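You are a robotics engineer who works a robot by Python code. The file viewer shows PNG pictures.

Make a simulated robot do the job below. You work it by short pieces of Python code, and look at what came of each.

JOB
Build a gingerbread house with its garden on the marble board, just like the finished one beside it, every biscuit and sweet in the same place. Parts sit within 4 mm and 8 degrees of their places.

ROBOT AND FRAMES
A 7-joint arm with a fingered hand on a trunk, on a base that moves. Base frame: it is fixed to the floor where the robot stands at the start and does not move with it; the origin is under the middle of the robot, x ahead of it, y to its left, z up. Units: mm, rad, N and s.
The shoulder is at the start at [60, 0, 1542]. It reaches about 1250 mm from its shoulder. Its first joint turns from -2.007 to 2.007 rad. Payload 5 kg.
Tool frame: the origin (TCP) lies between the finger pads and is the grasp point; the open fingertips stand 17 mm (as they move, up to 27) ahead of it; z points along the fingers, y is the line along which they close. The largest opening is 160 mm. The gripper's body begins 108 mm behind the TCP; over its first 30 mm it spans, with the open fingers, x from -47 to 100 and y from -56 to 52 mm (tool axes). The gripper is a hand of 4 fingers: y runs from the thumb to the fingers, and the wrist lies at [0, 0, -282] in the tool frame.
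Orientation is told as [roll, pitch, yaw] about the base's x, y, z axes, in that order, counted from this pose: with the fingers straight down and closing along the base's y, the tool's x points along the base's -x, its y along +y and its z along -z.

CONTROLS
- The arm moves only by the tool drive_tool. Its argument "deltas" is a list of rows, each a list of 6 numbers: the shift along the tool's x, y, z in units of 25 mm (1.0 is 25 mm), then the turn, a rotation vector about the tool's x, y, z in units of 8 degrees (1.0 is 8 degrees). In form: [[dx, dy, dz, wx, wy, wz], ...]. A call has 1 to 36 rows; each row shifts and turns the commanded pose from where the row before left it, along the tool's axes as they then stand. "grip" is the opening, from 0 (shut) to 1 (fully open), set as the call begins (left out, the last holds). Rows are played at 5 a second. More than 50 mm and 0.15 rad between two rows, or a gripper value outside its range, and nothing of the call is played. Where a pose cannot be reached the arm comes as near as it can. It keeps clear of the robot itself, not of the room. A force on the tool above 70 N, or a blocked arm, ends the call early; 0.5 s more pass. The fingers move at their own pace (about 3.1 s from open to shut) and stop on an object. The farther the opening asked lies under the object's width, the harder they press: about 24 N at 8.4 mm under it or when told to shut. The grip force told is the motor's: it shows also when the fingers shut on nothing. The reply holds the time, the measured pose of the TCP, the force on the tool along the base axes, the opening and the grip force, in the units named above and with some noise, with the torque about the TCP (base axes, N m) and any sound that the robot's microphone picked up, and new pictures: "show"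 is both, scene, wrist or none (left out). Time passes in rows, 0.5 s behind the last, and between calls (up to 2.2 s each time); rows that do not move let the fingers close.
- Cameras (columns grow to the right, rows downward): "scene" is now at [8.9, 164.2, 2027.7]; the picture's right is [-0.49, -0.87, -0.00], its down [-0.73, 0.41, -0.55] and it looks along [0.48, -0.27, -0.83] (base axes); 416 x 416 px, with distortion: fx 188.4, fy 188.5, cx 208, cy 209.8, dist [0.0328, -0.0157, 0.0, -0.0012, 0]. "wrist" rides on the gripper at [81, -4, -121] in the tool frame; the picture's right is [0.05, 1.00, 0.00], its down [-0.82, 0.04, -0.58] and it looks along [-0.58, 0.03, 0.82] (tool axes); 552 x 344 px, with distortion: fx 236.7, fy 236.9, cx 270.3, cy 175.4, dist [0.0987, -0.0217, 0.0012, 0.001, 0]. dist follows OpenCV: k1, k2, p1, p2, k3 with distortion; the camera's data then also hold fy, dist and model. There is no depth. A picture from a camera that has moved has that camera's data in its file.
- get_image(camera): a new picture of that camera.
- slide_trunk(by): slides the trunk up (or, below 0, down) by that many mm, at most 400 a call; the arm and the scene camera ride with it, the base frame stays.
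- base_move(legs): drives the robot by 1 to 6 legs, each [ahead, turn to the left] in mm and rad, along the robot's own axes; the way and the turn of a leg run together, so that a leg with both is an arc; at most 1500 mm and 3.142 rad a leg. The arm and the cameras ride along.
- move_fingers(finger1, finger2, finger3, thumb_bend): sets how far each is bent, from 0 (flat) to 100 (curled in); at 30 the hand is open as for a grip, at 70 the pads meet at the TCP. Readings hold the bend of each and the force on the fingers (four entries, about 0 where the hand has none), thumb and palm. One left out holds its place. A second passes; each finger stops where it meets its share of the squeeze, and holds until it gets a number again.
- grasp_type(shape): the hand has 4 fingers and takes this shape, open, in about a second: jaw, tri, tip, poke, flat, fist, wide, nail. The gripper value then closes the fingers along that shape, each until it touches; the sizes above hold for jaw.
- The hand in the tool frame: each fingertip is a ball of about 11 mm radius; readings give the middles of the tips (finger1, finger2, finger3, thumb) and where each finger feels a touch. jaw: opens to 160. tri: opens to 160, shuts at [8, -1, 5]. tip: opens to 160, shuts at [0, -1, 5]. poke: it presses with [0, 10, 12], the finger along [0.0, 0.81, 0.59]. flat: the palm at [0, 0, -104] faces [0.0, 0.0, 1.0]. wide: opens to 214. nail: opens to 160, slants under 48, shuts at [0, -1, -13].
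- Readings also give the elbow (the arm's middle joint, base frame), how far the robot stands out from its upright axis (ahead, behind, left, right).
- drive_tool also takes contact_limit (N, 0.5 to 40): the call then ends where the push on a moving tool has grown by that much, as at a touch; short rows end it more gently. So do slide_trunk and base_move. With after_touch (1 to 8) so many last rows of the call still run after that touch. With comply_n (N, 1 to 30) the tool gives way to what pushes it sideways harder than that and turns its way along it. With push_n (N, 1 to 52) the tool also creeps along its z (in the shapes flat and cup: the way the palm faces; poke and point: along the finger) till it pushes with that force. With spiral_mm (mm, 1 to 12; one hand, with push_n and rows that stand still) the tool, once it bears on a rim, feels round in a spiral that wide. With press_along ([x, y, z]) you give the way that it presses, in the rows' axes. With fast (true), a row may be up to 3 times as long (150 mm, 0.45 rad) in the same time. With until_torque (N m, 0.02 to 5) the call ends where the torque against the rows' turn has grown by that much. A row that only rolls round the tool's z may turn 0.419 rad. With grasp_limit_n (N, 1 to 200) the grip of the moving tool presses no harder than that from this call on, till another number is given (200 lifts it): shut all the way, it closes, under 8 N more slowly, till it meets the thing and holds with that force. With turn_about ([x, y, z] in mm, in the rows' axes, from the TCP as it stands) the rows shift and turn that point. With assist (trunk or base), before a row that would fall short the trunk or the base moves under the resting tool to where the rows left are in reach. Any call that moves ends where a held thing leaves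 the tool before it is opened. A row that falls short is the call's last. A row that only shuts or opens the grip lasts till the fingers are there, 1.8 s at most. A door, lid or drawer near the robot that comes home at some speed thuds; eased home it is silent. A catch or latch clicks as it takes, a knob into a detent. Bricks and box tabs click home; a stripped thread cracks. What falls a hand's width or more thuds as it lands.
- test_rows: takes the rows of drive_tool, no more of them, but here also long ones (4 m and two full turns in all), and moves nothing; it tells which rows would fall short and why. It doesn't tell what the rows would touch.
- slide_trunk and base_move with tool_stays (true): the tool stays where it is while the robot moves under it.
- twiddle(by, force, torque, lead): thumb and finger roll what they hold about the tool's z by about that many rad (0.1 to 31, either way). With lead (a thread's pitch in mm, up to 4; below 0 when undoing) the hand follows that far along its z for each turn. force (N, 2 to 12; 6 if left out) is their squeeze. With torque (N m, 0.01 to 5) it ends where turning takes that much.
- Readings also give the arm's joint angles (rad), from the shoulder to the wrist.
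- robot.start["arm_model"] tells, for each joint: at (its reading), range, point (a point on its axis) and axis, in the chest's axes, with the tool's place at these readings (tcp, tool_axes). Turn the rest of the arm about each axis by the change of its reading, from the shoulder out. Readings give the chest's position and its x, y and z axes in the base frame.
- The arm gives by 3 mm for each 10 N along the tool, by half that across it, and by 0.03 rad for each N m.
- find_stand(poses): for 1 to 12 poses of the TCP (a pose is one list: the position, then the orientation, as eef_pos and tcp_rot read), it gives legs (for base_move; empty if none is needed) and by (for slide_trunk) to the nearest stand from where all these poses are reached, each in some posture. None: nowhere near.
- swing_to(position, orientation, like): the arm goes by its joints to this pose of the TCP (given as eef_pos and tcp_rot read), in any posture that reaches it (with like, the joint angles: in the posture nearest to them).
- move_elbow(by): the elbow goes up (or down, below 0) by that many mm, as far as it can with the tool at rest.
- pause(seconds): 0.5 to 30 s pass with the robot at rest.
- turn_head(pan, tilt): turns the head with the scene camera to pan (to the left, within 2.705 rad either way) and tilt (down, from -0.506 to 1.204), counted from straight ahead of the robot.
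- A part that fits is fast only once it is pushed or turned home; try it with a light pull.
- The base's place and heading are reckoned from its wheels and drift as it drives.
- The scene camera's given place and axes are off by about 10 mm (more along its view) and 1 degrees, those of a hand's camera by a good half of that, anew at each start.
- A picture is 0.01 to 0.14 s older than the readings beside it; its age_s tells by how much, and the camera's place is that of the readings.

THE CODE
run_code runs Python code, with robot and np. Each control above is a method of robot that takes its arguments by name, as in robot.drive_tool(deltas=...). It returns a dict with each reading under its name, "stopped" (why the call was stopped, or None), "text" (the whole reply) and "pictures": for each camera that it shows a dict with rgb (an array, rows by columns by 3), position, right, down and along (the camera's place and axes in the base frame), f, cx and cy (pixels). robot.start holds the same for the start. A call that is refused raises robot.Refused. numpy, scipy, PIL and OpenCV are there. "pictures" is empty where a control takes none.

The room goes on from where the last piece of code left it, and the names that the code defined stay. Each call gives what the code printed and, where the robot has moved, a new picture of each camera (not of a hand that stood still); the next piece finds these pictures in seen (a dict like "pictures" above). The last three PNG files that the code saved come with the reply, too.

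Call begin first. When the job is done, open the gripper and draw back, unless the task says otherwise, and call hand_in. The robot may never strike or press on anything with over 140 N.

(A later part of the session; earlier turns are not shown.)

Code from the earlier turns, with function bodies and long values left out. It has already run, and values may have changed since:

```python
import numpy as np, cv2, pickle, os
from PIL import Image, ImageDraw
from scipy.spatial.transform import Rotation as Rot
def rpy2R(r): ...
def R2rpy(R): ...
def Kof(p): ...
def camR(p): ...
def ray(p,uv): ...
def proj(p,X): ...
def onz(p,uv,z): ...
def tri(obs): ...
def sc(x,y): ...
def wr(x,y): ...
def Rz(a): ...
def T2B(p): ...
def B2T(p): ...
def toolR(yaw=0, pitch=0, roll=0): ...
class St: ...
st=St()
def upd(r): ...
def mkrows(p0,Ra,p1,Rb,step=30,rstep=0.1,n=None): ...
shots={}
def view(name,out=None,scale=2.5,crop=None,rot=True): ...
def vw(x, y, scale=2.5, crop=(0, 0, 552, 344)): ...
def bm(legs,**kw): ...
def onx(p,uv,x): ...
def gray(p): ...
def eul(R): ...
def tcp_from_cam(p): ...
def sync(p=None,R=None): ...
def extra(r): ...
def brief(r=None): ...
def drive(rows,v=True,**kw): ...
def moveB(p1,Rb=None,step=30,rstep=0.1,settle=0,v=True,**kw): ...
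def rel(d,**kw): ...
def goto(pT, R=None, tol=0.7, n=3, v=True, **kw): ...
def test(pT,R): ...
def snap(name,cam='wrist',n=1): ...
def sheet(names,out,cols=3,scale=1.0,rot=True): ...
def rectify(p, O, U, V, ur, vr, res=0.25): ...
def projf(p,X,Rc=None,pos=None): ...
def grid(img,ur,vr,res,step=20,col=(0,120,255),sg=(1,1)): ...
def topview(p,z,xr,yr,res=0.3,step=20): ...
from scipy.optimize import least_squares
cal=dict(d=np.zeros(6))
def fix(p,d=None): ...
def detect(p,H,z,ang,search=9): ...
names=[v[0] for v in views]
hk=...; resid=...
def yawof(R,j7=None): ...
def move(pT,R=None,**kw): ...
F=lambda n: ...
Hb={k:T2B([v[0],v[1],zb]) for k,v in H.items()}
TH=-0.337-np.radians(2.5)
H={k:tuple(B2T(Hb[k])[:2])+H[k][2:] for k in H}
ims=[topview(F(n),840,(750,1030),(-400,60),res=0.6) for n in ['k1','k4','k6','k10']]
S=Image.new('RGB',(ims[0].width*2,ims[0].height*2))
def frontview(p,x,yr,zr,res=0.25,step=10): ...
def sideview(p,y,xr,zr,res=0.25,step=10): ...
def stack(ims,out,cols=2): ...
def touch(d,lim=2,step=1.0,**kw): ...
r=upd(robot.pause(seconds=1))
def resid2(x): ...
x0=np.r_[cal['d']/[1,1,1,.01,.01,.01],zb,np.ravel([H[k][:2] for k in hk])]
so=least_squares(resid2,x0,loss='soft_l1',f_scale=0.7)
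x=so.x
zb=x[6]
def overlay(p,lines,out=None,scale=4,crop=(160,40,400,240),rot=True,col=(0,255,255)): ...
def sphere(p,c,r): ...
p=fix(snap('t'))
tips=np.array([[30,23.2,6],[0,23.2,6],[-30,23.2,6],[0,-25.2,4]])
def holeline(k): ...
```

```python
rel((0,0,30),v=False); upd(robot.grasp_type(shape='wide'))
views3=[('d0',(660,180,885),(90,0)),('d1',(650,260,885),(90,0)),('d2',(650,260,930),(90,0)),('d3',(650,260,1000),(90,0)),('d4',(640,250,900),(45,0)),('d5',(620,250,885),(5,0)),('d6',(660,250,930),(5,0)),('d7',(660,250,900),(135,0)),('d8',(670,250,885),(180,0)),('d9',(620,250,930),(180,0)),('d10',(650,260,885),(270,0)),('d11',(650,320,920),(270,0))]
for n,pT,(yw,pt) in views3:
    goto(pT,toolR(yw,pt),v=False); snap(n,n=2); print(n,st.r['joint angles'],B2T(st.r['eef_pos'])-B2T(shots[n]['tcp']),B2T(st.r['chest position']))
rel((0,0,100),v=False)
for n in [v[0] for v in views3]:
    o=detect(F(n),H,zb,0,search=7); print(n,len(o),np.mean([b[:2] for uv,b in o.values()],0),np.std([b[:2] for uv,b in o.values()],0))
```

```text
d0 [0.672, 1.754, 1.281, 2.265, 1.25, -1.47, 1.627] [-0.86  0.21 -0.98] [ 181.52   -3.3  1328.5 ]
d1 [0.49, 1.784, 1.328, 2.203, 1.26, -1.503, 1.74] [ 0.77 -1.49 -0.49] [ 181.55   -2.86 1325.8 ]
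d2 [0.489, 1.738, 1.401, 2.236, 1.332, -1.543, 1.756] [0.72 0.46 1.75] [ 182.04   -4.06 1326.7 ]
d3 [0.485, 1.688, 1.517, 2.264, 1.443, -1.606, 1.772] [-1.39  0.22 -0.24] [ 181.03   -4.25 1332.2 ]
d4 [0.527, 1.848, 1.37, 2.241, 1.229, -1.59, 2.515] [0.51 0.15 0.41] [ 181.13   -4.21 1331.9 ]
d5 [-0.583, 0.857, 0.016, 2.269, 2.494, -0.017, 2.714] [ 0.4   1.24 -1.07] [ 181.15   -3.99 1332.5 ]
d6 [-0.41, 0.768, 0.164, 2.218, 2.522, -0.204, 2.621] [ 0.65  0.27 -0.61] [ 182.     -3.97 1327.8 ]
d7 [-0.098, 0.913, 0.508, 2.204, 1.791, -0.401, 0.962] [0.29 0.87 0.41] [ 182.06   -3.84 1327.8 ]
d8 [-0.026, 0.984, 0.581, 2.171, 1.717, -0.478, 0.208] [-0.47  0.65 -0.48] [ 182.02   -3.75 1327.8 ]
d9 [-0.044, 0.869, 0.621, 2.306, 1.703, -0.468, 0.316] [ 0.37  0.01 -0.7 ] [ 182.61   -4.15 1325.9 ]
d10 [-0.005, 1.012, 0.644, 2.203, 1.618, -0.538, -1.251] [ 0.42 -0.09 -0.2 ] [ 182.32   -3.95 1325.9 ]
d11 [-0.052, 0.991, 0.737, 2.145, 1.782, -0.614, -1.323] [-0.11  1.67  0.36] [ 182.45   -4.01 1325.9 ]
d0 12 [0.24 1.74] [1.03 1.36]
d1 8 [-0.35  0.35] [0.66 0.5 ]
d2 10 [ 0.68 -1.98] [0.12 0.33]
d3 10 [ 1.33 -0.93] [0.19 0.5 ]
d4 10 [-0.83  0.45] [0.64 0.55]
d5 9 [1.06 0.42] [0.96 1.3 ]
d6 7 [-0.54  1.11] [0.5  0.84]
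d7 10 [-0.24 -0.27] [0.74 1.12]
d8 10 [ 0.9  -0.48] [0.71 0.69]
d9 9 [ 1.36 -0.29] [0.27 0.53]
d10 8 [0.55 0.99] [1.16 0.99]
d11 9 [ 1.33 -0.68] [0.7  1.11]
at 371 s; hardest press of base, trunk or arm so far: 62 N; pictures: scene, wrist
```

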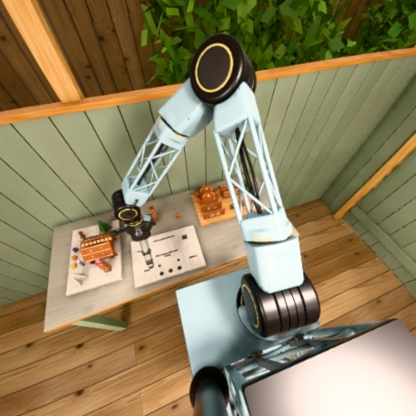

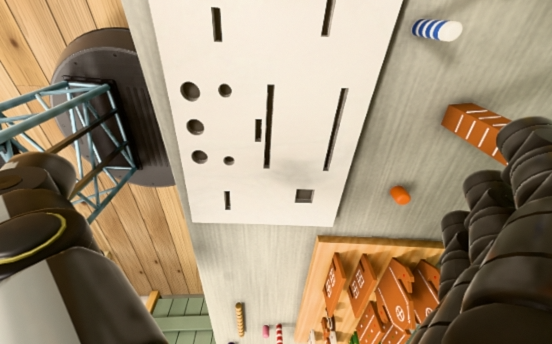

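```python
allv=names+[v[0] for v in views3]
obs={n:detect(F(n),H,zb,0,search=7) for n in allv}
def BA(free_int=False,sp=0.7,sr=0.0015,spx=0.15):
    nv=len(allv); nh=len(hk)
    def cam(x,j):
        q=fix(shots[allv[j]],x[:6]*[1,1,1,.01,.01,.01]); e=x[7+2*nh+4+6*j:][:6]
        Rr=Rot.from_rotvec(e[3:]*sr).as_matrix(); Rc=Rr@camR(q)
        q['position']=q['tcp']+e[:3]*sp+Rr@(q['position']-q['tcp']); q['right'],q['down'],q['along']=Rc.T
        k=x[7+2*nh:][:4]
        if free_int:
            q['f']=q['f']+k[0]; q['fy']=q['fy']+k[0]; q['cx']+=k[1]; q['cy']+=k[2]; q['dist']=q['dist']+[k[3]*.01,0,0,0,0]
        return q
    def rs(x):
        r=[]; P=np.c_[x[7:7+2*nh].reshape(-1,2),np.full(nh,x[6])]@Rz(TH).T
        for j,n in enumerate(allv):
            ii=[hk.index(k) for k in obs[n]]; uv=np.array([o[0] for o in obs[n].values()])
            r.append((projf(cam(x,j),P[ii])-uv).ravel()/spx)
        return np.r_[np.concatenate(r),x[7+2*nh+4:],x[7+2*nh:][:4]/5,(x[6]-841.3)/0.7]
    x0=np.r_[cal['d']/[1,1,1,.01,.01,.01],zb,np.ravel([H[k][:2] for k in hk]),np.zeros(4+6*nv)]
    so=least_squares(rs,x0,loss='soft_l1',f_scale=2); x=so.x
    nr=len(so.fun)-6*nv-5
    print('px rms',so.fun[:nr].std()*spx,'cost',so.cost,x[:7],'int',x[7+2*nh:][:4],'sd',np.sqrt(np.diag(np.linalg.inv(so.jac.T@so.jac)))[:7])
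    E=x[7+2*nh+4:].reshape(-1,6)
    return x,E
x1,E1=BA(False); x2,E2=BA(True)
for n,e in zip(allv,E1): print(n,B2T(e[:3]*0.7),B2T(e[3:]*1.5),shots[n]['joints'])
```

```text
px rms 0.1923815797360378 cost 263.9875608608254 [ -1.78  -3.92  -3.06  -0.57   0.87  -0.07 840.4 ] int [ 0. -0.  0.  0.] sd [0.36 0.36 0.94 0.05 0.05 0.26 0.71]
px rms 0.19236931791295572 cost 261.4577250186244 [ -2.11  -3.92  -3.15  -0.56   1.21  -0.07 840.59] int [-1.26 -0.   -0.73  0.22] sd [0.41 0.37 0.92 0.05 0.18 0.25 0.67]
c0 [ 0.41 -0.92  0.2 ] [-0.72  1.07 -0.72] [0.162, 0.707, 0.654, 2.302, 2.086, -0.466, 1.319]
c1 [ 0.02 -0.43 -0.41] [-0.37  0.31 -0.48] [-0.251, 0.829, 0.618, 2.037, 2.194, -0.922, 1.499]
c2 [0.36 0.3  0.47] [ 1.28 -0.91 -1.16] [0.499, 0.763, 0.546, 2.443, 2.004, -0.119, 1.005]
c3 [0.48 1.21 0.6 ] [-0.77  0.04 -1.53] [-0.325, 0.593, 0.138, 2.475, 2.423, -0.105, 1.892]
c4 [ 0.6  -0.02 -0.77] [ 1.35  0.06 -0.82] [-0.55, 0.614, 0.141, 2.382, 2.669, -0.169, 2.564]
c5 [-0.16  0.38  0.5 ] [-1.08  0.37  0.35] [0.033, 0.916, 0.686, 1.925, 2.69, -0.923, 2.337]
c6 [0.88 0.3  0.93] [ 1.31 -0.75  1.  ] [0.468, 0.956, 1.021, 2.171, 1.902, -0.826, 0.557]
c7 [ 0.24 -0.17  0.26] [-1.38 -0.58  0.65] [0.321, 1.089, 1.117, 2.007, 1.888, -0.995, -0.145]
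c8 [ 0.94 -0.26  0.24] [-1.2  -0.95  0.44] [0.202, 0.946, 1.028, 2.398, 1.285, -0.937, 0.618]
c9 [ 0.1  -0.81 -1.07] [-1.72 -0.13  1.01] [0.148, 1.075, 1.129, 2.044, 1.883, -0.981, -0.805]
c10 [0.01 0.39 0.75] [0.29 1.06 1.13] [0.166, 1.121, 1.183, 2.087, 1.813, -1.037, -1.433]
c11 [-0.31  0.73  0.15] [ 0.96  0.07 -0.9 ] [0.564, 1.171, 1.196, 2.297, 1.649, -0.775, -1.559]
d0 [-0.85  0.65 -0.4 ] [-0.05 -0.65  0.86] [0.672, 1.754, 1.281, 2.265, 1.25, -1.47, 1.627]
d1 [ 0.32 -0.8   0.29] [ 2.19  0.95 -1.47] [0.49, 1.784, 1.328, 2.203, 1.26, -1.503, 1.74]
d2 [-0.38  0.03  1.46] [ 2.35  0.8  -1.53] [0.489, 1.738, 1.401, 2.236, 1.332, -1.543, 1.756]
d3 [-0.98 -0.26 -0.31] [-0.87  0.32  1.74] [0.485, 1.688, 1.517, 2.264, 1.443, -1.606, 1.772]
d4 [ 0.47 -0.48  0.39] [ 0.55 -0.02 -0.88] [0.527, 1.848, 1.37, 2.241, 1.229, -1.59, 2.515]
d5 [-0.25  0.35 -0.29] [0.53 0.29 1.35] [-0.583, 0.857, 0.016, 2.269, 2.494, -0.017, 2.714]
d6 [ 0.01 -0.11 -0.26] [-0.82  2.05 -0.63] [-0.41, 0.768, 0.164, 2.218, 2.522, -0.204, 2.621]
d7 [-0.35  0.41 -0.89] [-0.13  0.17  0.65] [-0.098, 0.913, 0.508, 2.204, 1.791, -0.401, 0.962]
d8 [-0.87  0.36  0.37] [-1.03 -0.29 -1.52] [-0.026, 0.984, 0.581, 2.171, 1.717, -0.478, 0.208]
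d9 [ 0.35  0.1  -0.34] [ 2.06 -0.11  0.27] [-0.044, 0.869, 0.621, 2.306, 1.703, -0.468, 0.316]
d10 [-0.16 -0.9  -0.57] [-0.74  0.3  -0.03] [-0.005, 1.012, 0.644, 2.203, 1.618, -0.538, -1.251]
d11 [-0.84 -0.12 -0.27] [-0.54  1.78  1.92] [-0.052, 0.991, 0.737, 2.145, 1.782, -0.614, -1.323]
at 371 s; hardest press of base, trunk or arm so far: 62 N; pictures: none, as the robot has not moved
```

```python
cal['d']=x1[:6]*[1,1,1,.01,.01,.01]; zb=x1[6]
for i,k in enumerate(hk): H[k]=(x1[7+2*i],x1[8+2*i])+H[k][2:]
for k in H: print(k,np.round(H[k],1),np.median([obs[n][k][1][2:] for n in allv[12:] if k in obs[n]],0))
move((700,0,1040),toolR(180),v=False)
move((700,-200,1020),toolR(90),v=False)
views4=[('e0',(730,-215,930),(5,-20)),('e1',(700,-330,960),(5,-20)),('e2',(815,-215,960),(5,10)),('e3',(815,-200,970),(90,0)),('e4',(815,-330,990),(90,0))]
for n,pT,(yw,pt) in views4:
    if n in('e1','e3','e4'): rel((0,0,40),v=False)
    goto(pT,toolR(yw,pt),v=False); snap(n,n=3); print(n,st.r['joint angles'])
stack([frontview(F('e0'),810,(-290,-150),(830,910),res=0.2),frontview(F('e1'),790,(-400,-260),(830,950),res=0.2),frontview(F('k3'),810,(-290,-150),(830,910),res=0.2),frontview(F('e1'),847,(-400,-260),(830,950),res=0.2)],'a.png')
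stack([topview(F(n),840,(770,870),(-390,-150),res=0.25,step=10) for n in ['e2','e3','e4']],'b.png',cols=1)
```

```text
gB [739.9 262.8 123.    9. ] [  1.07   9.42 125.05   0.  ]
gF [649.9 262.6 123.    9. ] [  1.1    9.74 124.99   0.  ]
door [635.9 263.1  33.    9. ] [ 1.14  9.79 34.49  0.  ]
green [705.3 395.1  41.    9. ] [ 1.04  9.08 42.65  0.01]
white [587.5 135.4  41.    9. ] [ 1.15 10.   42.94  0.01]
man [590.4 378.4  29.    9. ] [ 1.11  9.67 30.26  0.  ]
chim [714.4 150.9  29.   29. ] [ 1.09 30.34 30.29 -0.01]
red [594.1 313.3  16.   16. ] [ 1.14 14.71 14.76 -0.02]
blue [593.7 213.3  16.   16. ] [ 1.15 14.99 14.71 -0.01]
purple [552.  309.5  23.   23. ] [ 1.12 21.03 20.97 -0.01]
orange [551.8 263.5  23.   23. ] [ 1.11 21.22 20.93 -0.  ]
yellow [551.7 217.5  23.   23. ] [ 1.12 21.25 20.88 -0.01]
e0 [0.546, 0.778, 0.052, 2.311, 2.546, 0.29, 1.566]
e1 [1.014, 0.761, 0.316, 2.227, 2.217, 0.075, 1.595]
e2 [0.668, 0.913, 0.471, 1.806, 2.484, -0.766, 1.684]
e3 [0.906, 0.953, 0.754, 1.948, 2.094, -0.696, 0.51]
e4 [1.077, 0.988, 0.792, 1.806, 2.159, -0.801, 0.23]
at 402 s; hardest press of base, trunk or arm so far: 62 N; pictures: scene, wrist, a.png, b.png
```

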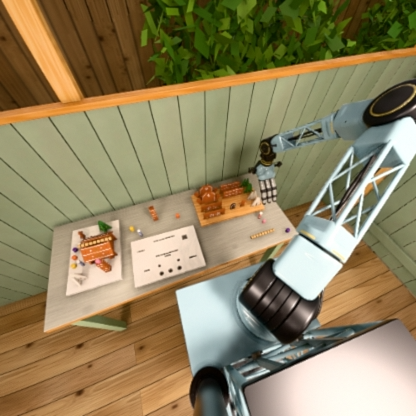

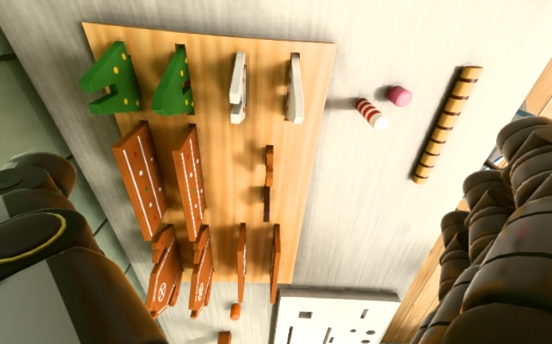

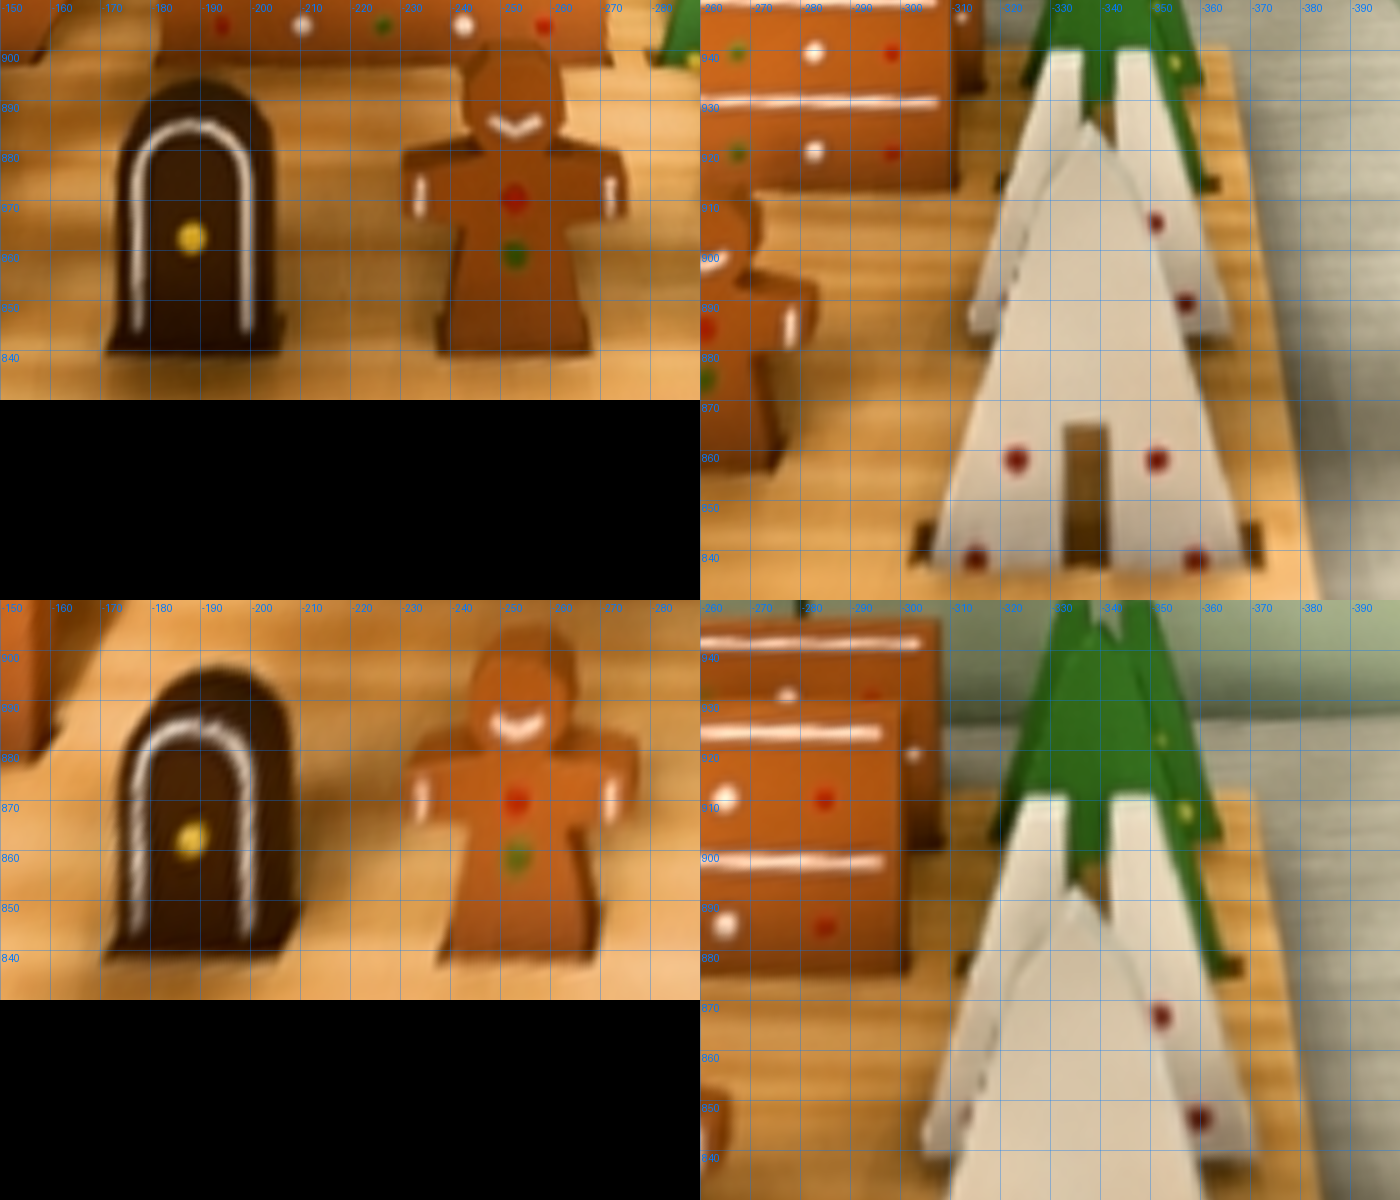

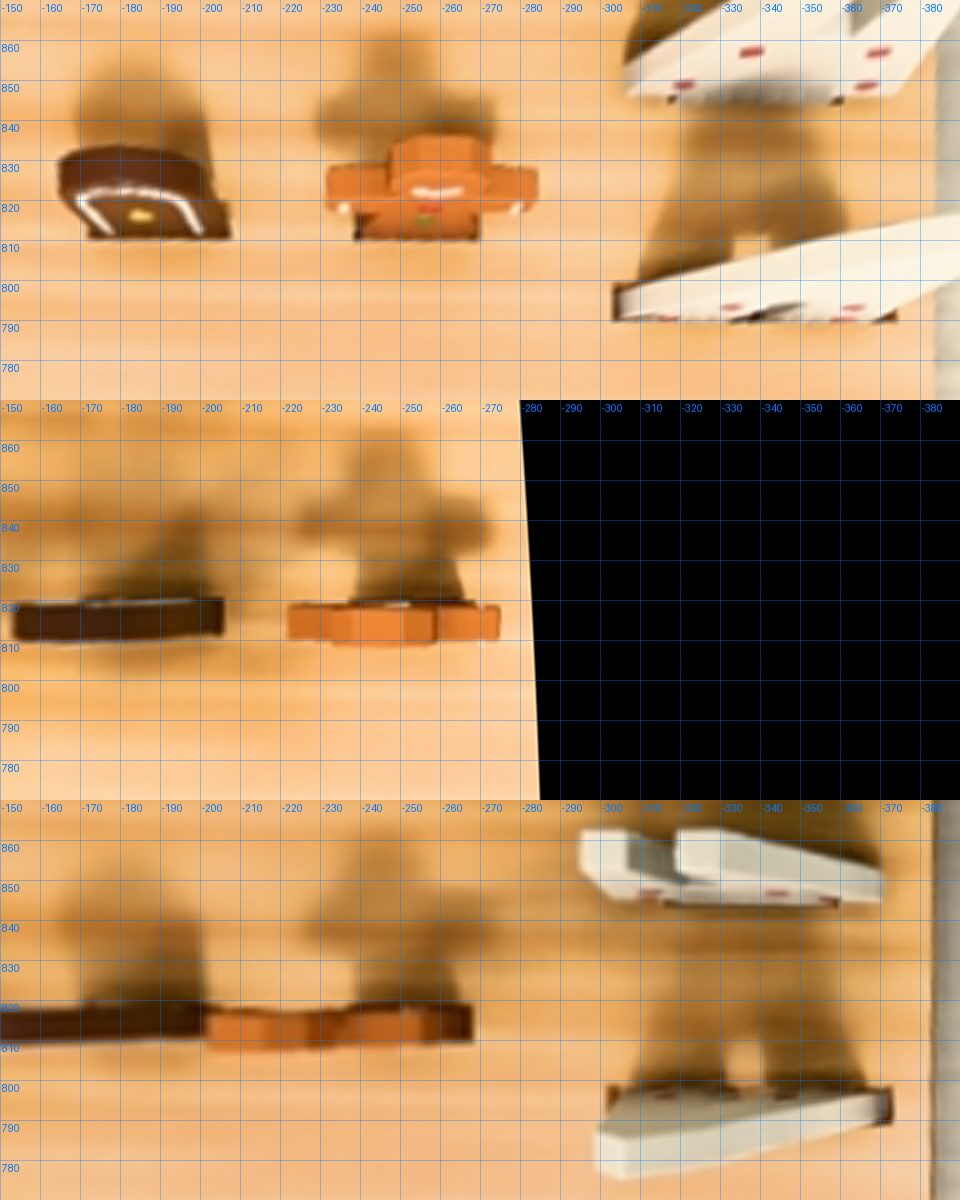

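```python
def grip(w,rows=4,**kw):
    r=drive([[0]*6]*rows,grip=max(0,min(1,w/160)),v=False,**kw)
    for i in range(4):
        w0=r['grip_width']; r=drive([[0]*6]*2,v=False)
        if abs(r['grip_width']-w0)<0.8: break
    brief(r); return r
def shape(s): r=upd(robot.grasp_type(shape=s)); p=snap('t'); st.p,st.R=p['tcp'],p['tR']
goto((815,-188.3,990),toolR(90),v=False); shape('tip'); grip(30)
goto((815,-188.3,920),toolR(90),v=False)
goto((815,-188.3,880),toolR(90),step=10); snap('door0',n=2); view('door0','a.png',scale=4,crop=(140,40,420,280))
print(st.r['fingertips'])
```

```text
T [ 816.  -188.6  990.3] rpy [-0.  -0.1 90. ] F [ 0.1  0.5 -0.4] Tq [ 0.01  0.01 -0.02] w 29.7 gf 0.0 ff [0.1, 0.0, 0.0, 0.0, 0.1, 0.1] 
T [ 814.2 -186.9  880.1] rpy [-0.1 -0.1 90. ] F [0.1 0.3 0.2] Tq [-0.03  0.03  0.  ] w 29.6 gf 0.1 ff [0.1, 0.1, 0.0, 0.0, 0.0, 0.1] 
[[30.5, 123.8, -15.1], [-0.2, 25.3, 5.6], [-30.3, 125.3, -15.7], [0.4, -28.1, 4.3]]
at 416 s; hardest press of base, trunk or arm so far: 62 N; pictures: scene, wrist, a.png
```

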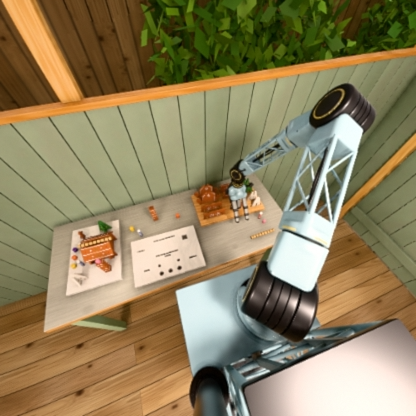

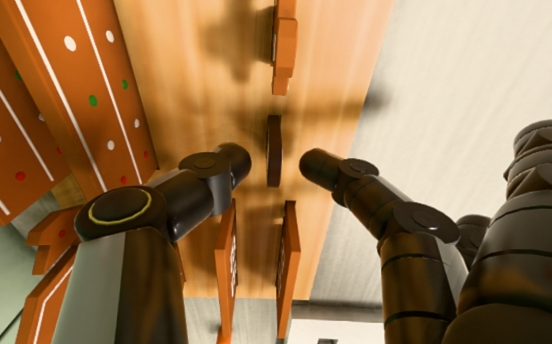

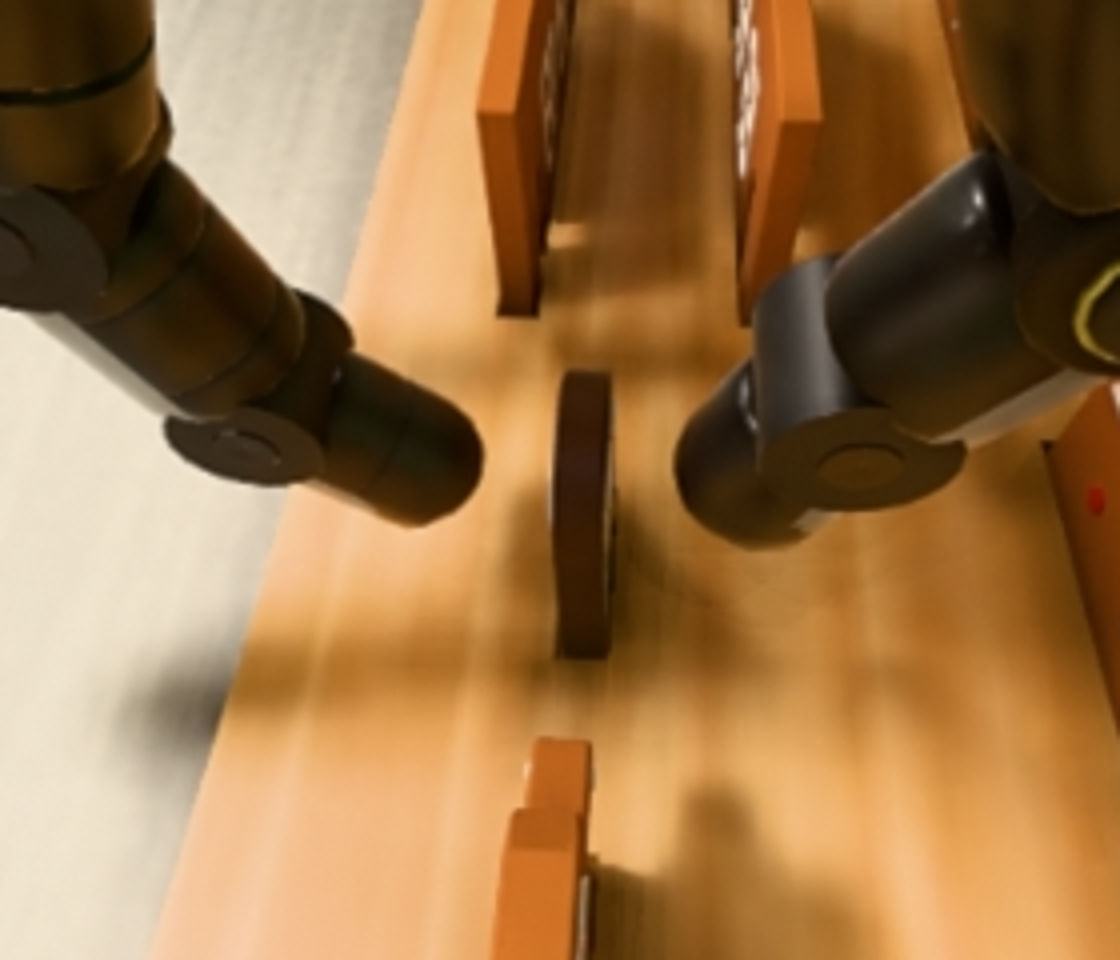

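```python
r=grip(0,grasp_limit_n=10); print(r['fingertips']); snap('door1',n=2)
gp=dict(p=st.p.copy(),R=st.R.copy())
rel((0,0,8),step=2); rel((0,0,12),step=3); rel((0,0,40),step=10,settle=2); snap('door2',n=2)
view('door1','a.png',scale=5,crop=(190,70,370,240));view('door2','b.png',scale=5,crop=(190,70,370,240))
```

```text
T [ 814.1 -187.1  880. ] rpy [-0.1 -0.1 90. ] F [-0.  0. -0.] Tq [-0.01 -0.03  0.01] w 5.4 gf 10.0 ff [0.0, 8.6, 0.0, 0.0, 8.7, 0.0] ['touch: [-, [0.1, 4.9, 5.2], -, [0.5, -3.6, 3.5]]']
[[30.3, 94.7, 4.6], [-0.6, 13.0, 5.9], [-30.2, 96.0, 3.9], [0.8, -13.5, 4.1]]
T [ 815.5 -189.3  889. ] rpy [-0.1 -0.1 90. ] F [-0.2  0.9 -1.1] Tq [-0.02 -0.04  0.02] w 5.4 gf 9.8 ff [0.1, 8.6, 0.1, 0.0, 8.5, 0.0] ['touch: [-, [0.4, 5.1, 4.7], -, [-0.1, -3.5, 3.8]]']
T [ 814.8 -188.1  900.7] rpy [-0.1 -0.1 90. ] F [0.3 0.1 0.3] Tq [-0.01 -0.02  0.01] w 5.4 gf 10.0 ff [0.1, 8.5, 0.0, 0.0, 8.6, 0.0] ['touch: [-, [0.0, 5.6, 5.2], -, [0.1, -2.9, 3.4]]']
T [ 814.6 -187.4  940.8] rpy [-0.1 -0.2 89.9] F [ 0.   0.6 -0.3] Tq [-0.    0.01 -0.03] w 5.4 gf 9.7 ff [0.1, 8.6, 0.0, 0.0, 8.6, 0.1] ['touch: [-, [-0.5, 4.9, 5.1], -, [-0.3, -3.0, 4.6]]']
at 422 s; hardest press of base, trunk or arm so far: 62 N; pictures: scene, wrist, a.png, b.png
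```

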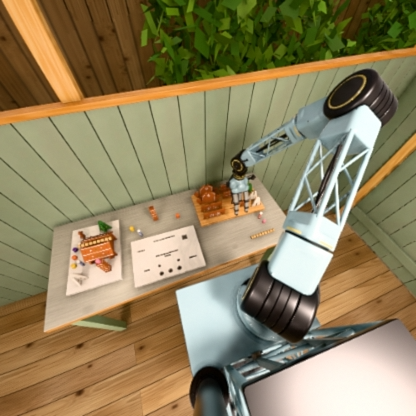

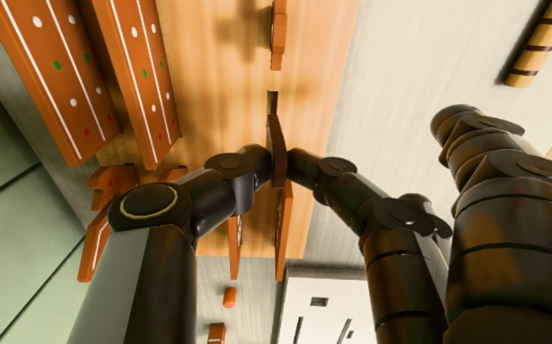

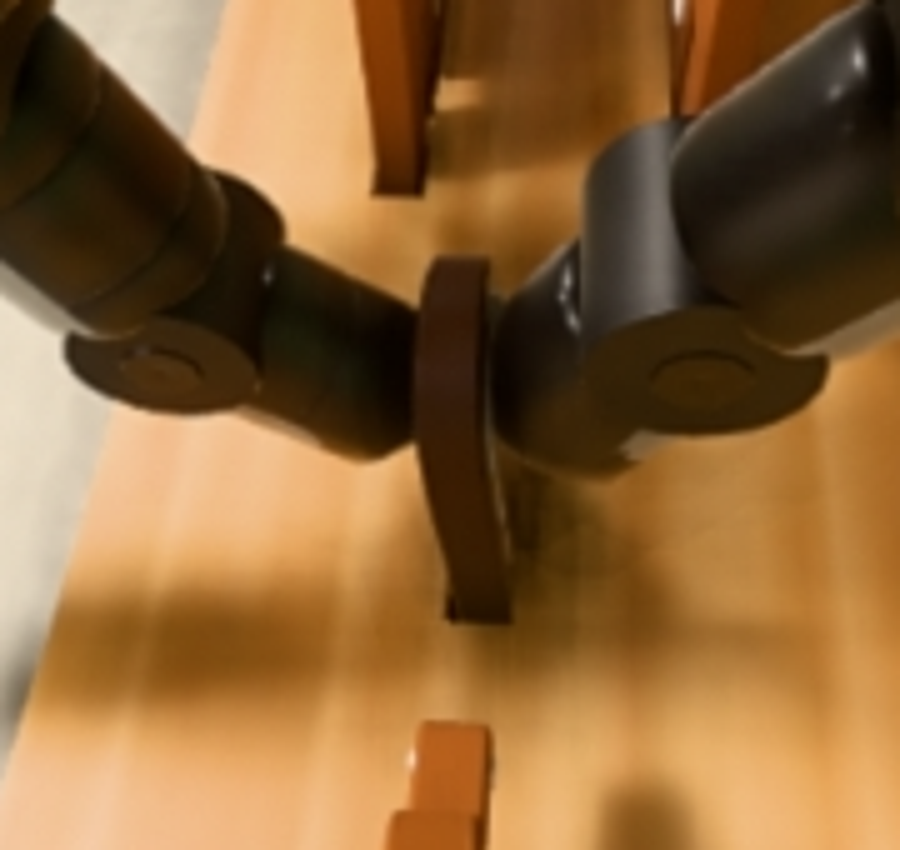

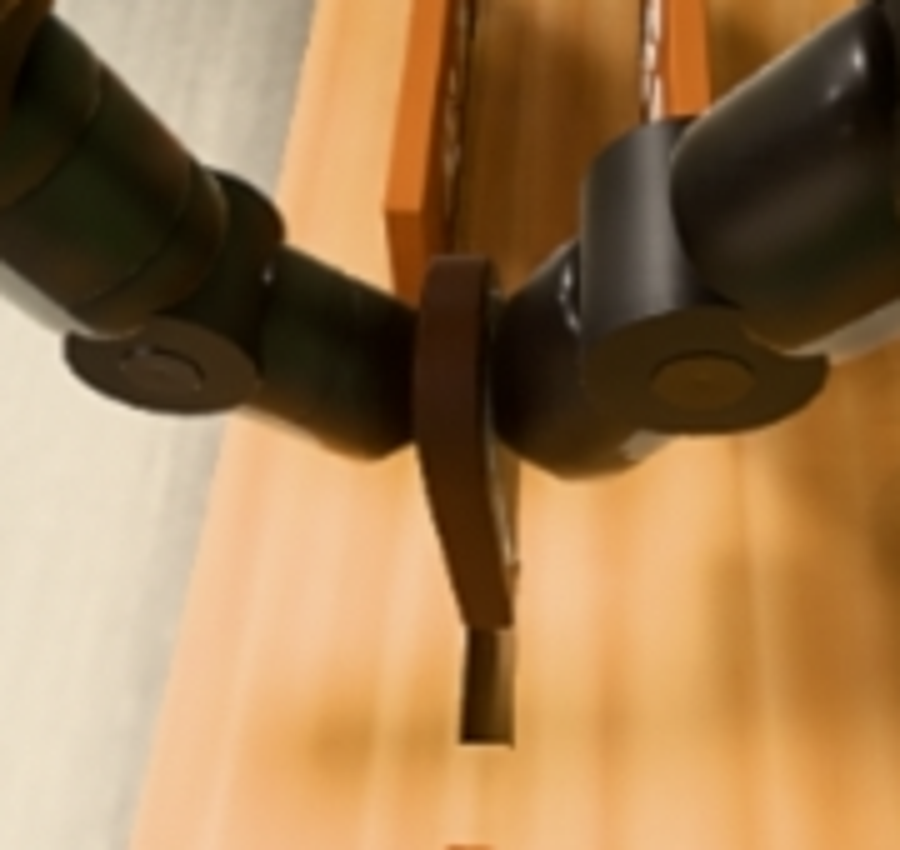

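```python
lib4 = r'''
from scipy.optimize import least_squares
from scipy import ndimage as ndi
def sym(half):  # half: points with u>=0 from the bottom up
    return np.array(list(half)+[(-u,w) for u,w in half[::-1] if u!=0],float)
class Part:
    def __init__(s,poly,t):
        s.poly=np.array(poly,float); s.t=t; s.lo=s.poly.min(0)-3
        sz=((s.poly.max(0)+3-s.lo)*10).astype(int); m=np.zeros((sz[1],sz[0]),np.uint8)
        cv2.fillPoly(m,[((s.poly-s.lo)*10).round().astype(np.int32)],1); s.mask=cv2.erode(m,np.ones((3,3),np.uint8))
        P=[];D=[];K=[]; n=len(s.poly)
        for i in range(n):
            a,b,c=s.poly[i],s.poly[(i+1)%n],s.poly[i-1]; L=np.linalg.norm(b-a); d=(b-a)/L
            k=max(1,int(L/2))
            for f in (np.arange(k)+.5)/k:
                q=a+(b-a)*f
                for sg in(-1,1): P.append([q[0],sg*t/2,q[1]]);D.append([d[0],0,d[1]]);K.append(0)
            e=(a-c)/np.linalg.norm(a-c)
            if e@d<0.85:
                for f in(-.25,0,.25): P.append([a[0],f*t,a[1]]);D.append([0,1,0]);K.append(1)
        s.P=np.array(P);s.D=np.array(D,float);s.K=np.array(K)
    def visible(s,c):
        v=c-s.P; L=np.linalg.norm(v,axis=1,keepdims=True); v=v/L
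        ts=np.arange(0.6,170,0.8); Q=s.P[:,None]+v[:,None]*ts[None,:,None]
        ins=(np.abs(Q[...,1])<s.t/2-0.02)&(ts[None]<L)
        iu=np.clip(((Q[...,0]-s.lo[0])*10).astype(int),0,s.mask.shape[1]-1); iw=np.clip(((Q[...,2]-s.lo[1])*10).astype(int),0,s.mask.shape[0]-1)
        return ~(ins&(s.mask[iw,iu]>0)).any(1)
def fitpart(p,part,o,R,sig=(1,2,1,4,1.5,3),pivot=None,search=(6,4,3,2,1.5),keep=None,gmin=6,v=True):
    # o,R: part pose in the base frame; sig: prior in part axes (mm x3, deg x3) about pivot (part coordinates)
    pivot=np.zeros(3) if pivot is None else np.array(pivot,float); sig=np.array(sig,float)
    img=p['rgb'].astype(np.float32); x=np.zeros(6)
    def pose(x):
        R2=R@Rot.from_rotvec(x[3:],degrees=True).as_matrix(); return o+R@(pivot+x[:3])-R2@pivot,R2
    for sr in search:
        o2,R2=pose(x); m=part.visible((p['position']-o2)@R2)
        if keep is not None: m&=keep(part.P)
        P=part.P[m];D=part.D[m]; K=part.K[m]
        uv=projf(p,o2+P@R2.T); t=projf(p,o2+(P+D*.5)@R2.T)-uv; tl=np.linalg.norm(t,axis=1); t/=tl[:,None]+1e-9; nn=np.c_[-t[:,1],t[:,0]]
        ss=np.arange(-sr-.75,sr+.76,.25); G=uv[:,None]+nn[:,None]*ss[None,:,None]
        I=cv2.remap(img,G[...,0].astype(np.float32),G[...,1].astype(np.float32),cv2.INTER_CUBIC,borderMode=cv2.BORDER_REPLICATE)
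        g=np.linalg.norm(I[:,4:]-I[:,:-4],axis=2); s2=ss[2:-2]
        j=(g*np.exp(-.5*(s2/sr)**2)).argmax(1); ii=np.arange(len(j))
        for _ in range(3):
            jj=np.clip(j,1,len(s2)-2); j=np.where(g[ii,jj+1]>g[ii,jj],jj+1,np.where(g[ii,jj-1]>g[ii,jj],jj-1,jj))
        jj=np.clip(j,1,len(s2)-2); a,b,c=g[ii,jj-1],g[ii,jj],g[ii,jj+1]
        ok=(b>=a)&(b>=c)&(b>gmin)&(uv[:,0]>3)&(uv[:,0]<img.shape[1]-4)&(uv[:,1]>3)&(uv[:,1]<img.shape[0]-4)
        off=s2[jj]+.25*np.clip(.5*(a-c)/(a-2*b+c-1e-6),-1,1)
        w=np.sqrt(np.minimum(b,60)/60*np.minimum(tl/0.5,1))*ok
        tgt=uv+nn*off[:,None]
        def rs(x):
            o2,R2=pose(x); e=((projf(p,o2+P@R2.T)-tgt)*nn).sum(1)/0.5
            return np.r_[w*np.sign(e)*np.sqrt(np.log1p(e*e/(sr/1.5)**2))*(sr/1.5),x/sig]
        so=least_squares(rs,x); x=so.x
    o2,R2=pose(x); sd=np.sqrt(np.diag(np.linalg.inv(so.jac.T@so.jac)))
    if v: print('fit',x,'sd',sd,'n',int(ok.sum()),'med',np.median(np.abs(off[ok])).round(2))
    return o2,R2
def drawpart(p,items,out=None,scale=5,crop=None,lines=(),pad=14):
    uvs=[]
    for part,o,R in items:
        m=part.visible((p['position']-o)@R); uvs.append(projf(p,o+part.P[m]@R.T))
    uv=np.vstack(uvs)
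    if crop is None:
        lo=np.maximum(uv.min(0)-pad-15,0).astype(int); hi=np.minimum(uv.max(0)+pad+15,p['rgb'].shape[1::-1]).astype(int); crop=(lo[0],lo[1],hi[0],hi[1])
        scale=min(scale,1100/(hi[1]-lo[1]))
    im=overlay(p,lines,scale=scale,crop=crop,rot=False,col=(255,0,255)); d=ImageDraw.Draw(im)
    for q in (uv+.5-crop[:2])*scale-.5: d.ellipse([q[0]-1,q[1]-1,q[0]+1,q[1]+1],fill=(0,255,255))
    im=im.rotate(180)
    if out: im.save(out)
    return im
RP=np.diag([-1.,1,-1])   # part axes in the tool frame for a plain grip
def held(p=None):
    tp,tR=(st.p,st.R) if p is None else (p['tcp'],p['tR'])
    return tp+tR@st.ho, tR@st.hR
def measure_held(name,sig=(0.5,2,0.5,6,1,4),keep=None,out='a.png',n=2,lines=(),**kw):
    p=fix(snap(name,n=n)); o,R=held(p)
    pivot=(np.array([0,0,5.])-st.ho)@st.hR
    o,R=fitpart(p,st.part,o,R,sig=sig,pivot=pivot,keep=keep,**kw)
    st.ho=(o-p['tcp'])@p['tR']; st.hR=p['tR'].T@R
    print('in hand: origin',st.ho,'rot',Rot.from_matrix(st.hR@RP.T).as_rotvec(degrees=True))
    if out: drawpart(p,[(st.part,o,R)],out,lines=lines)
    return p
'''
open('lib4.py','w').write(lib4); exec(lib4)
door=Part(sym([(16,-10),(16,32)]+[(16*np.cos(a),32+16*np.sin(a)) for a in np.radians(np.arange(15,90,15))]+[(0,48)]),8)
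st.part=door; st.hR=Rot.from_rotvec([4,0,0],degrees=True).as_matrix()@RP; st.ho=np.array([0,0,5.])+st.hR@[0,0,-35.]
move((780,-150,1010),toolR(90),v=False); move((680,150,1000),toolR(90),v=False); goto((690,230,930),toolR(90))
p=measure_held('door3',sig=(1,2,1,6,2,4))
```

```text
T [689.8 230.1 927.5] rpy [ 0.   0.3 90. ] F [-0.4  0.1 -0.4] Tq [ 0.   -0.03  0.01] w 5.4 gf 9.9 ff [0.0, 8.3, 0.0, 0.0, 8.2, 0.0] ['touch: [-, [-0.2, 5.0, 4.5], -, [-0.2, -2.6, 3.4]]']
fit [ 0.83  1.33 -0.27 -0.42  0.18  1.05] sd [0.55 0.12 0.71 0.15 0.67 0.29] n 111 med 0.23
in hand: origin [-0.72 -1.39 40.25] rot [ 4.42  0.22 -1.04]
at 429 s; hardest press of base, trunk or arm so far: 62 N; pictures: scene, wrist, a.png
```

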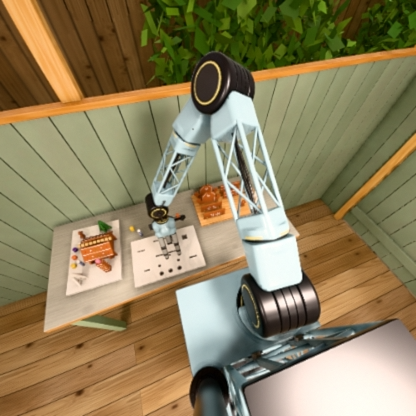

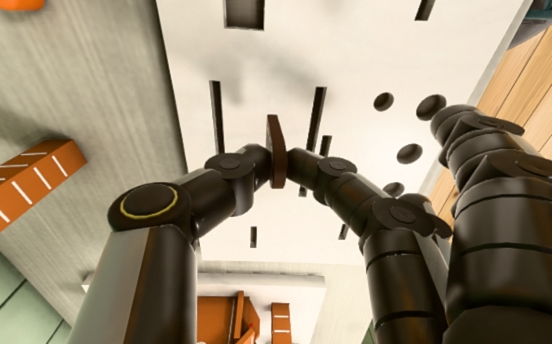

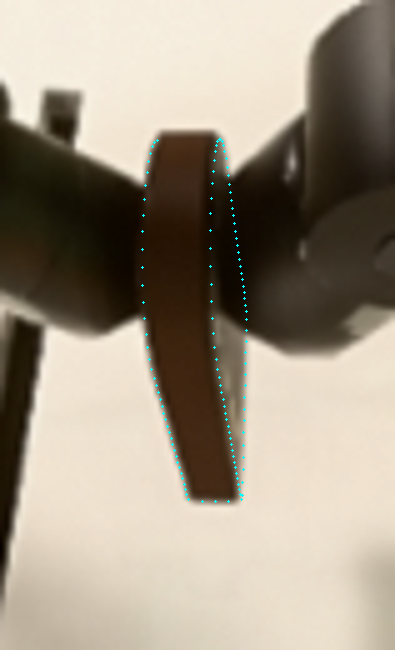

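```python
lib5 = r'''
ROUND=('red','blue','purple','orange','yellow')
def hole_pts(k):
    x,y,L,W=H[k]; P=[];N=[]
    if k in ROUND:
        for a in np.linspace(0,2*np.pi,20,endpoint=False):
            n=np.array([np.cos(a),np.sin(a),0]); P.append(np.array([x,y,zb])+n*L/2); N.append(n)
    else:
        for s_ in(-1,1):
            for f in np.linspace(-L/2+2.5,L/2-2.5,max(4,int(L/6))): P.append([x+s_*W/2,y+f,zb]);N.append([s_,0,0])
            for f in np.linspace(-W/2+2.5,W/2-2.5,max(3,int(W/5))): P.append([x+f,y+s_*L/2,zb]);N.append([0,s_,0])
    return np.array(P,float),np.array(N,float)
def shifted(p,e):
    q=dict(p); Rr=Rot.from_rotvec(e[3:]).as_matrix(); Rc=Rr@camR(p)
    q['tcp']=p['tcp']+e[:3]; q['tR']=Rr@p['tR']
    q['position']=q['tcp']+Rr@(p['position']-p['tcp']); q['right'],q['down'],q['along']=Rc.T
    return q
def hole_edges(q,P,N,sr):
    img=q['rgb'].astype(np.float32)
    uv=projf(q,P); T_=np.cross(N,[0,0,1.]); t=projf(q,P+T_*.5)-uv; t/=np.linalg.norm(t,axis=1,keepdims=True)+1e-9
    nn=np.c_[-t[:,1],t[:,0]]; dn=((projf(q,P+N*.5)-uv)*nn).sum(1); nn*=np.sign(dn)[:,None]; scale=np.abs(dn)*2
    ss=np.arange(-sr-3,sr+3.01,.25); G=uv[:,None]+nn[:,None]*ss[None,:,None]
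    I=cv2.remap(img,G[...,0].astype(np.float32),G[...,1].astype(np.float32),cv2.INTER_CUBIC); Y=I.mean(2)
    g=Y[:,4:]-Y[:,:-4]; s2=ss[2:-2]; off=np.zeros(len(P)); ok=np.zeros(len(P),bool)
    for i in range(len(P)):
        if not(5<uv[i,0]<546 and 5<uv[i,1]<338): continue
        o=I[i,-1]; wh=o.mean()
        if wh<120 or (o.max()-o.min())>0.25*wh: continue
        j=len(ss)-1
        while j>0 and Y[i,j]>0.82*wh: j-=1
        if j<8 or j>len(ss)-8: continue
        a,b=max(j-2-3,1),min(j-2+5,len(s2)-1); jj=a+g[i,a:b].argmax()
        if g[i,jj]<15 or abs(s2[jj])>sr: continue
        A,B,C=g[i,jj-1:jj+2]; off[i]=s2[jj]+.25*np.clip(.5*(A-C)/(A-2*B+C-1e-6),-1,1); ok[i]=True
    return uv,nn,off,ok,scale
filled=set()
def locate(p,v=True,keys=None):
    ks=[k for k in H if k not in filled] if keys is None else keys
    PN=[hole_pts(k) for k in ks]; P=np.vstack([a for a,b in PN])@Rz(TH).T; N=np.vstack([b for a,b in PN])@Rz(TH).T
    sg=np.array([.7,.7,.7,.0015,.0015,.0015]); x=np.zeros(6)
    for sr in(4,2.5,1.5):
        uv,nn,off,ok,sc=hole_edges(shifted(p,x*sg),P,N,sr); tgt=(uv+nn*off[:,None])[ok]
        def rs(x):
            e=((projf(shifted(p,x*sg),P[ok])-tgt)*nn[ok]).sum(1)/0.6
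            return np.r_[np.sign(e)*np.sqrt(np.log1p(e*e)),x]
        x=least_squares(rs,x).x
    if v: print('locate',B2T(x[:3]*.7),'n',int(ok.sum()),'med',np.median(np.abs(off[ok])).round(2) if ok.any() else None)
    return shifted(p,x*sg)
'''
open('lib5.py','w').write(lib5); exec(lib5)
H={k:(v[0],v[1])+d for (k,v),d in zip(H.items(),[(124.5,9.5),(124.5,9.5),(34,9.5),(42,9.5),(42,9.5),(30,9.5),(30,30),(16.5,16.5),(16.5,16.5),(24,24),(24,24),(24,24)])}
for it in range(2):
    acc={k:[] for k in H}
    for n in allv[12:]+['c1','c5','c8','c11']:
        q=locate(F(n),v=(it==1))
        for k in H:
            P,N=hole_pts(k); uv,nn,off,ok,sc=hole_edges(q,P@Rz(TH).T,N@Rz(TH).T,2)
            acc[k]+=[(N[i,0],N[i,1],off[i]/sc[i],sc[i]) for i in range(len(P)) if ok[i]]
    for k in H:
        a=np.array(acc[k]); 
        A=np.c_[a[:,0],a[:,1],a[:,1]**2/2,a[:,0]**2/2] if k not in ROUND else np.c_[a[:,0],a[:,1],np.ones(len(a))/2]
        d=least_squares(lambda x:(A@x-a[:,2])*a[:,3],np.zeros(A.shape[1]),loss='soft_l1',f_scale=.3).x
        if k in ROUND: d=np.r_[d,d[2]]
        H[k]=tuple(np.array(H[k])+d)
for k in H: print(k,np.round(H[k],2))
```

```text
locate [-0.83  0.61 -0.64] n 275 med 0.14
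locate [ 0.23 -0.42  0.27] n 240 med 0.15
locate [-0.39  0.35  1.45] n 240 med 0.12
locate [-0.99 -0.4  -0.18] n 240 med 0.14
locate [ 0.26 -0.44  0.59] n 246 med 0.12
locate [-0.55  0.49 -0.17] n 270 med 0.12
locate [-0.41  0.12  0.03] n 198 med 0.12
locate [-0.39  0.39 -0.99] n 249 med 0.09
locate [-0.8   0.41  0.41] n 274 med 0.13
locate [ 0.33  0.31 -0.29] n 198 med 0.12
locate [-0.26 -0.74 -0.58] n 244 med 0.13
locate [-1.14 -0.14 -0.42] n 269 med 0.12
locate [-0.13 -0.32 -0.44] n 252 med 0.13
locate [-0.26  0.25  0.3 ] n 265 med 0.11
locate [ 0.93 -0.39  0.3 ] n 265 med 0.16
locate [-0.43  0.93 -0.09] n 247 med 0.15
gB [740.05 262.94 121.23   8.86]
gF [649.86 263.19 121.27   8.82]
door [635.86 263.24  33.01   8.88]
green [705.3  395.08  41.09   8.79]
white [587.43 135.2   41.31   9.14]
man [590.16 378.41  29.08   8.9 ]
chim [714.71 150.85  29.22  29.27]
red [593.98 313.39  16.04  16.04]
blue [593.67 213.3   16.1   16.1 ]
purple [551.9  309.5   23.06  23.06]
orange [551.75 263.5   23.1   23.1 ]
yellow [551.64 217.42  23.1   23.1 ]
at 429 s; hardest press of base, trunk or arm so far: 62 N; pictures: none, as the robot has not moved
```

```python
lib6 = r'''
def partR(yaw,pitch=0,roll=0): return toolR(yaw,pitch,roll)@RP
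def tool_for(oT,Rp,ref=(0,0,0)):
    # tool pose that puts the part's point ref at oT with the part's axes Rp
    tR=Rp@st.hR.T; return B2T(T2B(oT)-Rp@np.array(ref,float)-tR@st.ho),tR
def look(name='t',refit=True,sig=(0.2,0.7,0.2,2,0.5,1.5),keep=None,out=None,lines=(),loc=None,v=False):
    p=fix(snap(name,n=2))
    if refit:
        o,R=held(p); pivot=(np.array([0,0,5.])-st.ho)@st.hR
        o,R=fitpart(p,st.part,o,R,sig=sig,pivot=pivot,keep=keep,search=(3,2,1.5),v=v)
        st.ho=(o-p['tcp'])@p['tR']; st.hR=p['tR'].T@R
    q=(loc or locate)(p,v=v); st.q=q
    if out: drawpart(q,[(st.part,)+held(q)],out,lines=lines)
    return q
def perr(q,oT,Rp,ref):
    o,R=held(q); return np.array(oT)-B2T(o+R@np.array(ref,float)), B2T(Rot.from_matrix(Rp@R.T).as_rotvec(degrees=True))
def nudge(dT,rT=(0,0,0),ref=(0,0,0),settle=2,**kw):
    # shift the held part's point ref by dT and turn the part about it by rT (degrees, table axes)
    Rr=Rot.from_rotvec(T2B(rT),degrees=True).as_matrix(); c=st.cp+st.cR@(st.ho+st.hR@np.array(ref,float))
    kw.setdefault('v',False)
    return moveB(c+T2B(dT)+Rr@(st.cp-c),Rr@st.cR,settle=settle,**kw)
def align(oT,Rp,ref,tol=(0.3,0.35,1.0),rtol=(0.8,0.5,0.3),n=8,refit=False,**kw):
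    for i in range(n):
        q=look(refit=refit,**kw); e,er=perr(q,oT,Rp,ref); print('  err',e,er)
        if (np.abs(e)<tol).all() and (np.abs(er)<rtol).all(): return True
        if i<n-1: nudge(e*(1 if np.abs(e).max()>1.5 else 0.8),er*(np.abs(er)>0.5*np.array(rtol))*0.9,ref)
    return False
'''
open('lib6.py','w').write(lib6); exec(lib6)
x,y=H['door'][:2]; ref=(0,0,-10); Rp=partR(90)
pT,tR=tool_for((x,y,zb+15),Rp,ref); goto(pT,tR,v=False)
pT,tR=tool_for((x,y,zb+4),Rp,ref); move(pT,tR,settle=2,step=5,v=False)
align((x,y,zb+3),Rp,ref)
look(refit=False,out='a.png',lines=[holeline(k) for k in H]);
```

```text
err [ 1.22 -1.02 -1.29] [-0.13  0.11  0.26]
  err [ 0.36  0.18 -1.06] [-0.16  0.1  -0.24]
  err [ 0.32 -0.1   0.17] [-0.14  0.09 -0.25]
  err [ 0.11 -0.3   0.42] [-0.13  0.06  0.27]
at 436 s; hardest press of base, trunk or arm so far: 62 N; pictures: scene, wrist, a.png
```

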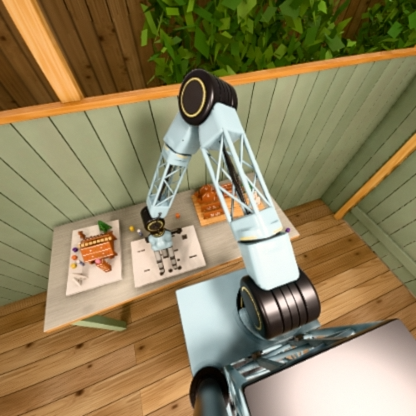

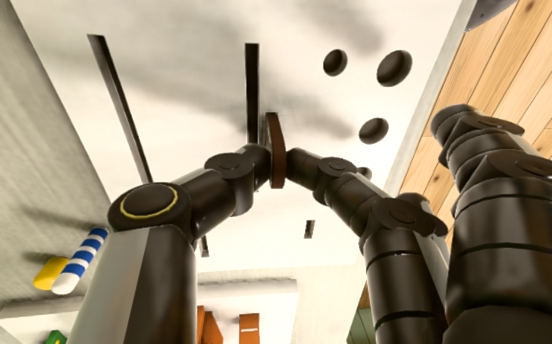

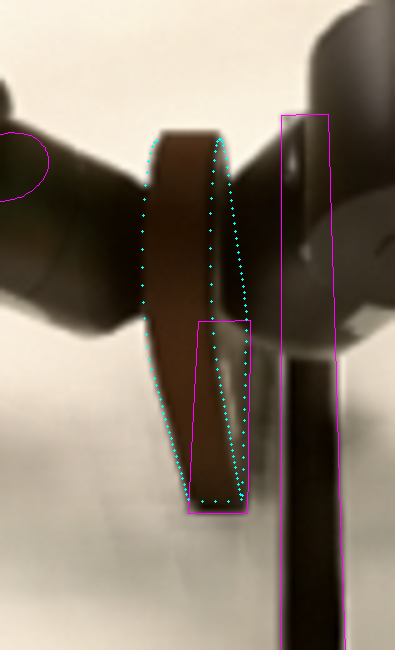

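```python
r=touch((0,0,-15),lim=2,step=1.0)
q=look(refit=True,out='a.png',lines=[holeline(k) for k in H],v=True); print(perr(q,(x,y,zb),Rp,ref))
r=upd(robot.pause(seconds=0.5)); print(B2T(r['mean force']))
```

```text
T [637.5 261.6 880.1] rpy [ 4.3 -0.4 88.7] F [-0.1  0.4  2.3] Tq [-0.01  0.01 -0.01] w 3.8 gf 10.1 ff [0.0, 9.2, 0.0, 0.0, 8.9, 0.1] ['touch: [-, [0.5, 4.4, 5.5], -, [0.9, -2.3, 3.7]]', "stopped in row 15: the force on the tool changed by as much as was asked; the commanded pose now lies on the row's line, as far along as the tool got"]
fit [ 0.03  0.03 -0.    1.54 -0.09  0.08] sd [0.18 0.07 0.19 0.19 0.41 0.3 ] n 102 med 0.25
locate [0.95 1.33 0.13] n 162 med 0.12
(array([ 0.24, -0.86, 10.36]), array([-0.28, -1.46,  0.17]))
[0.33 0.04 1.8 ]
at 440 s; hardest press of base, trunk or arm so far: 62 N; pictures: scene, wrist, a.png
```

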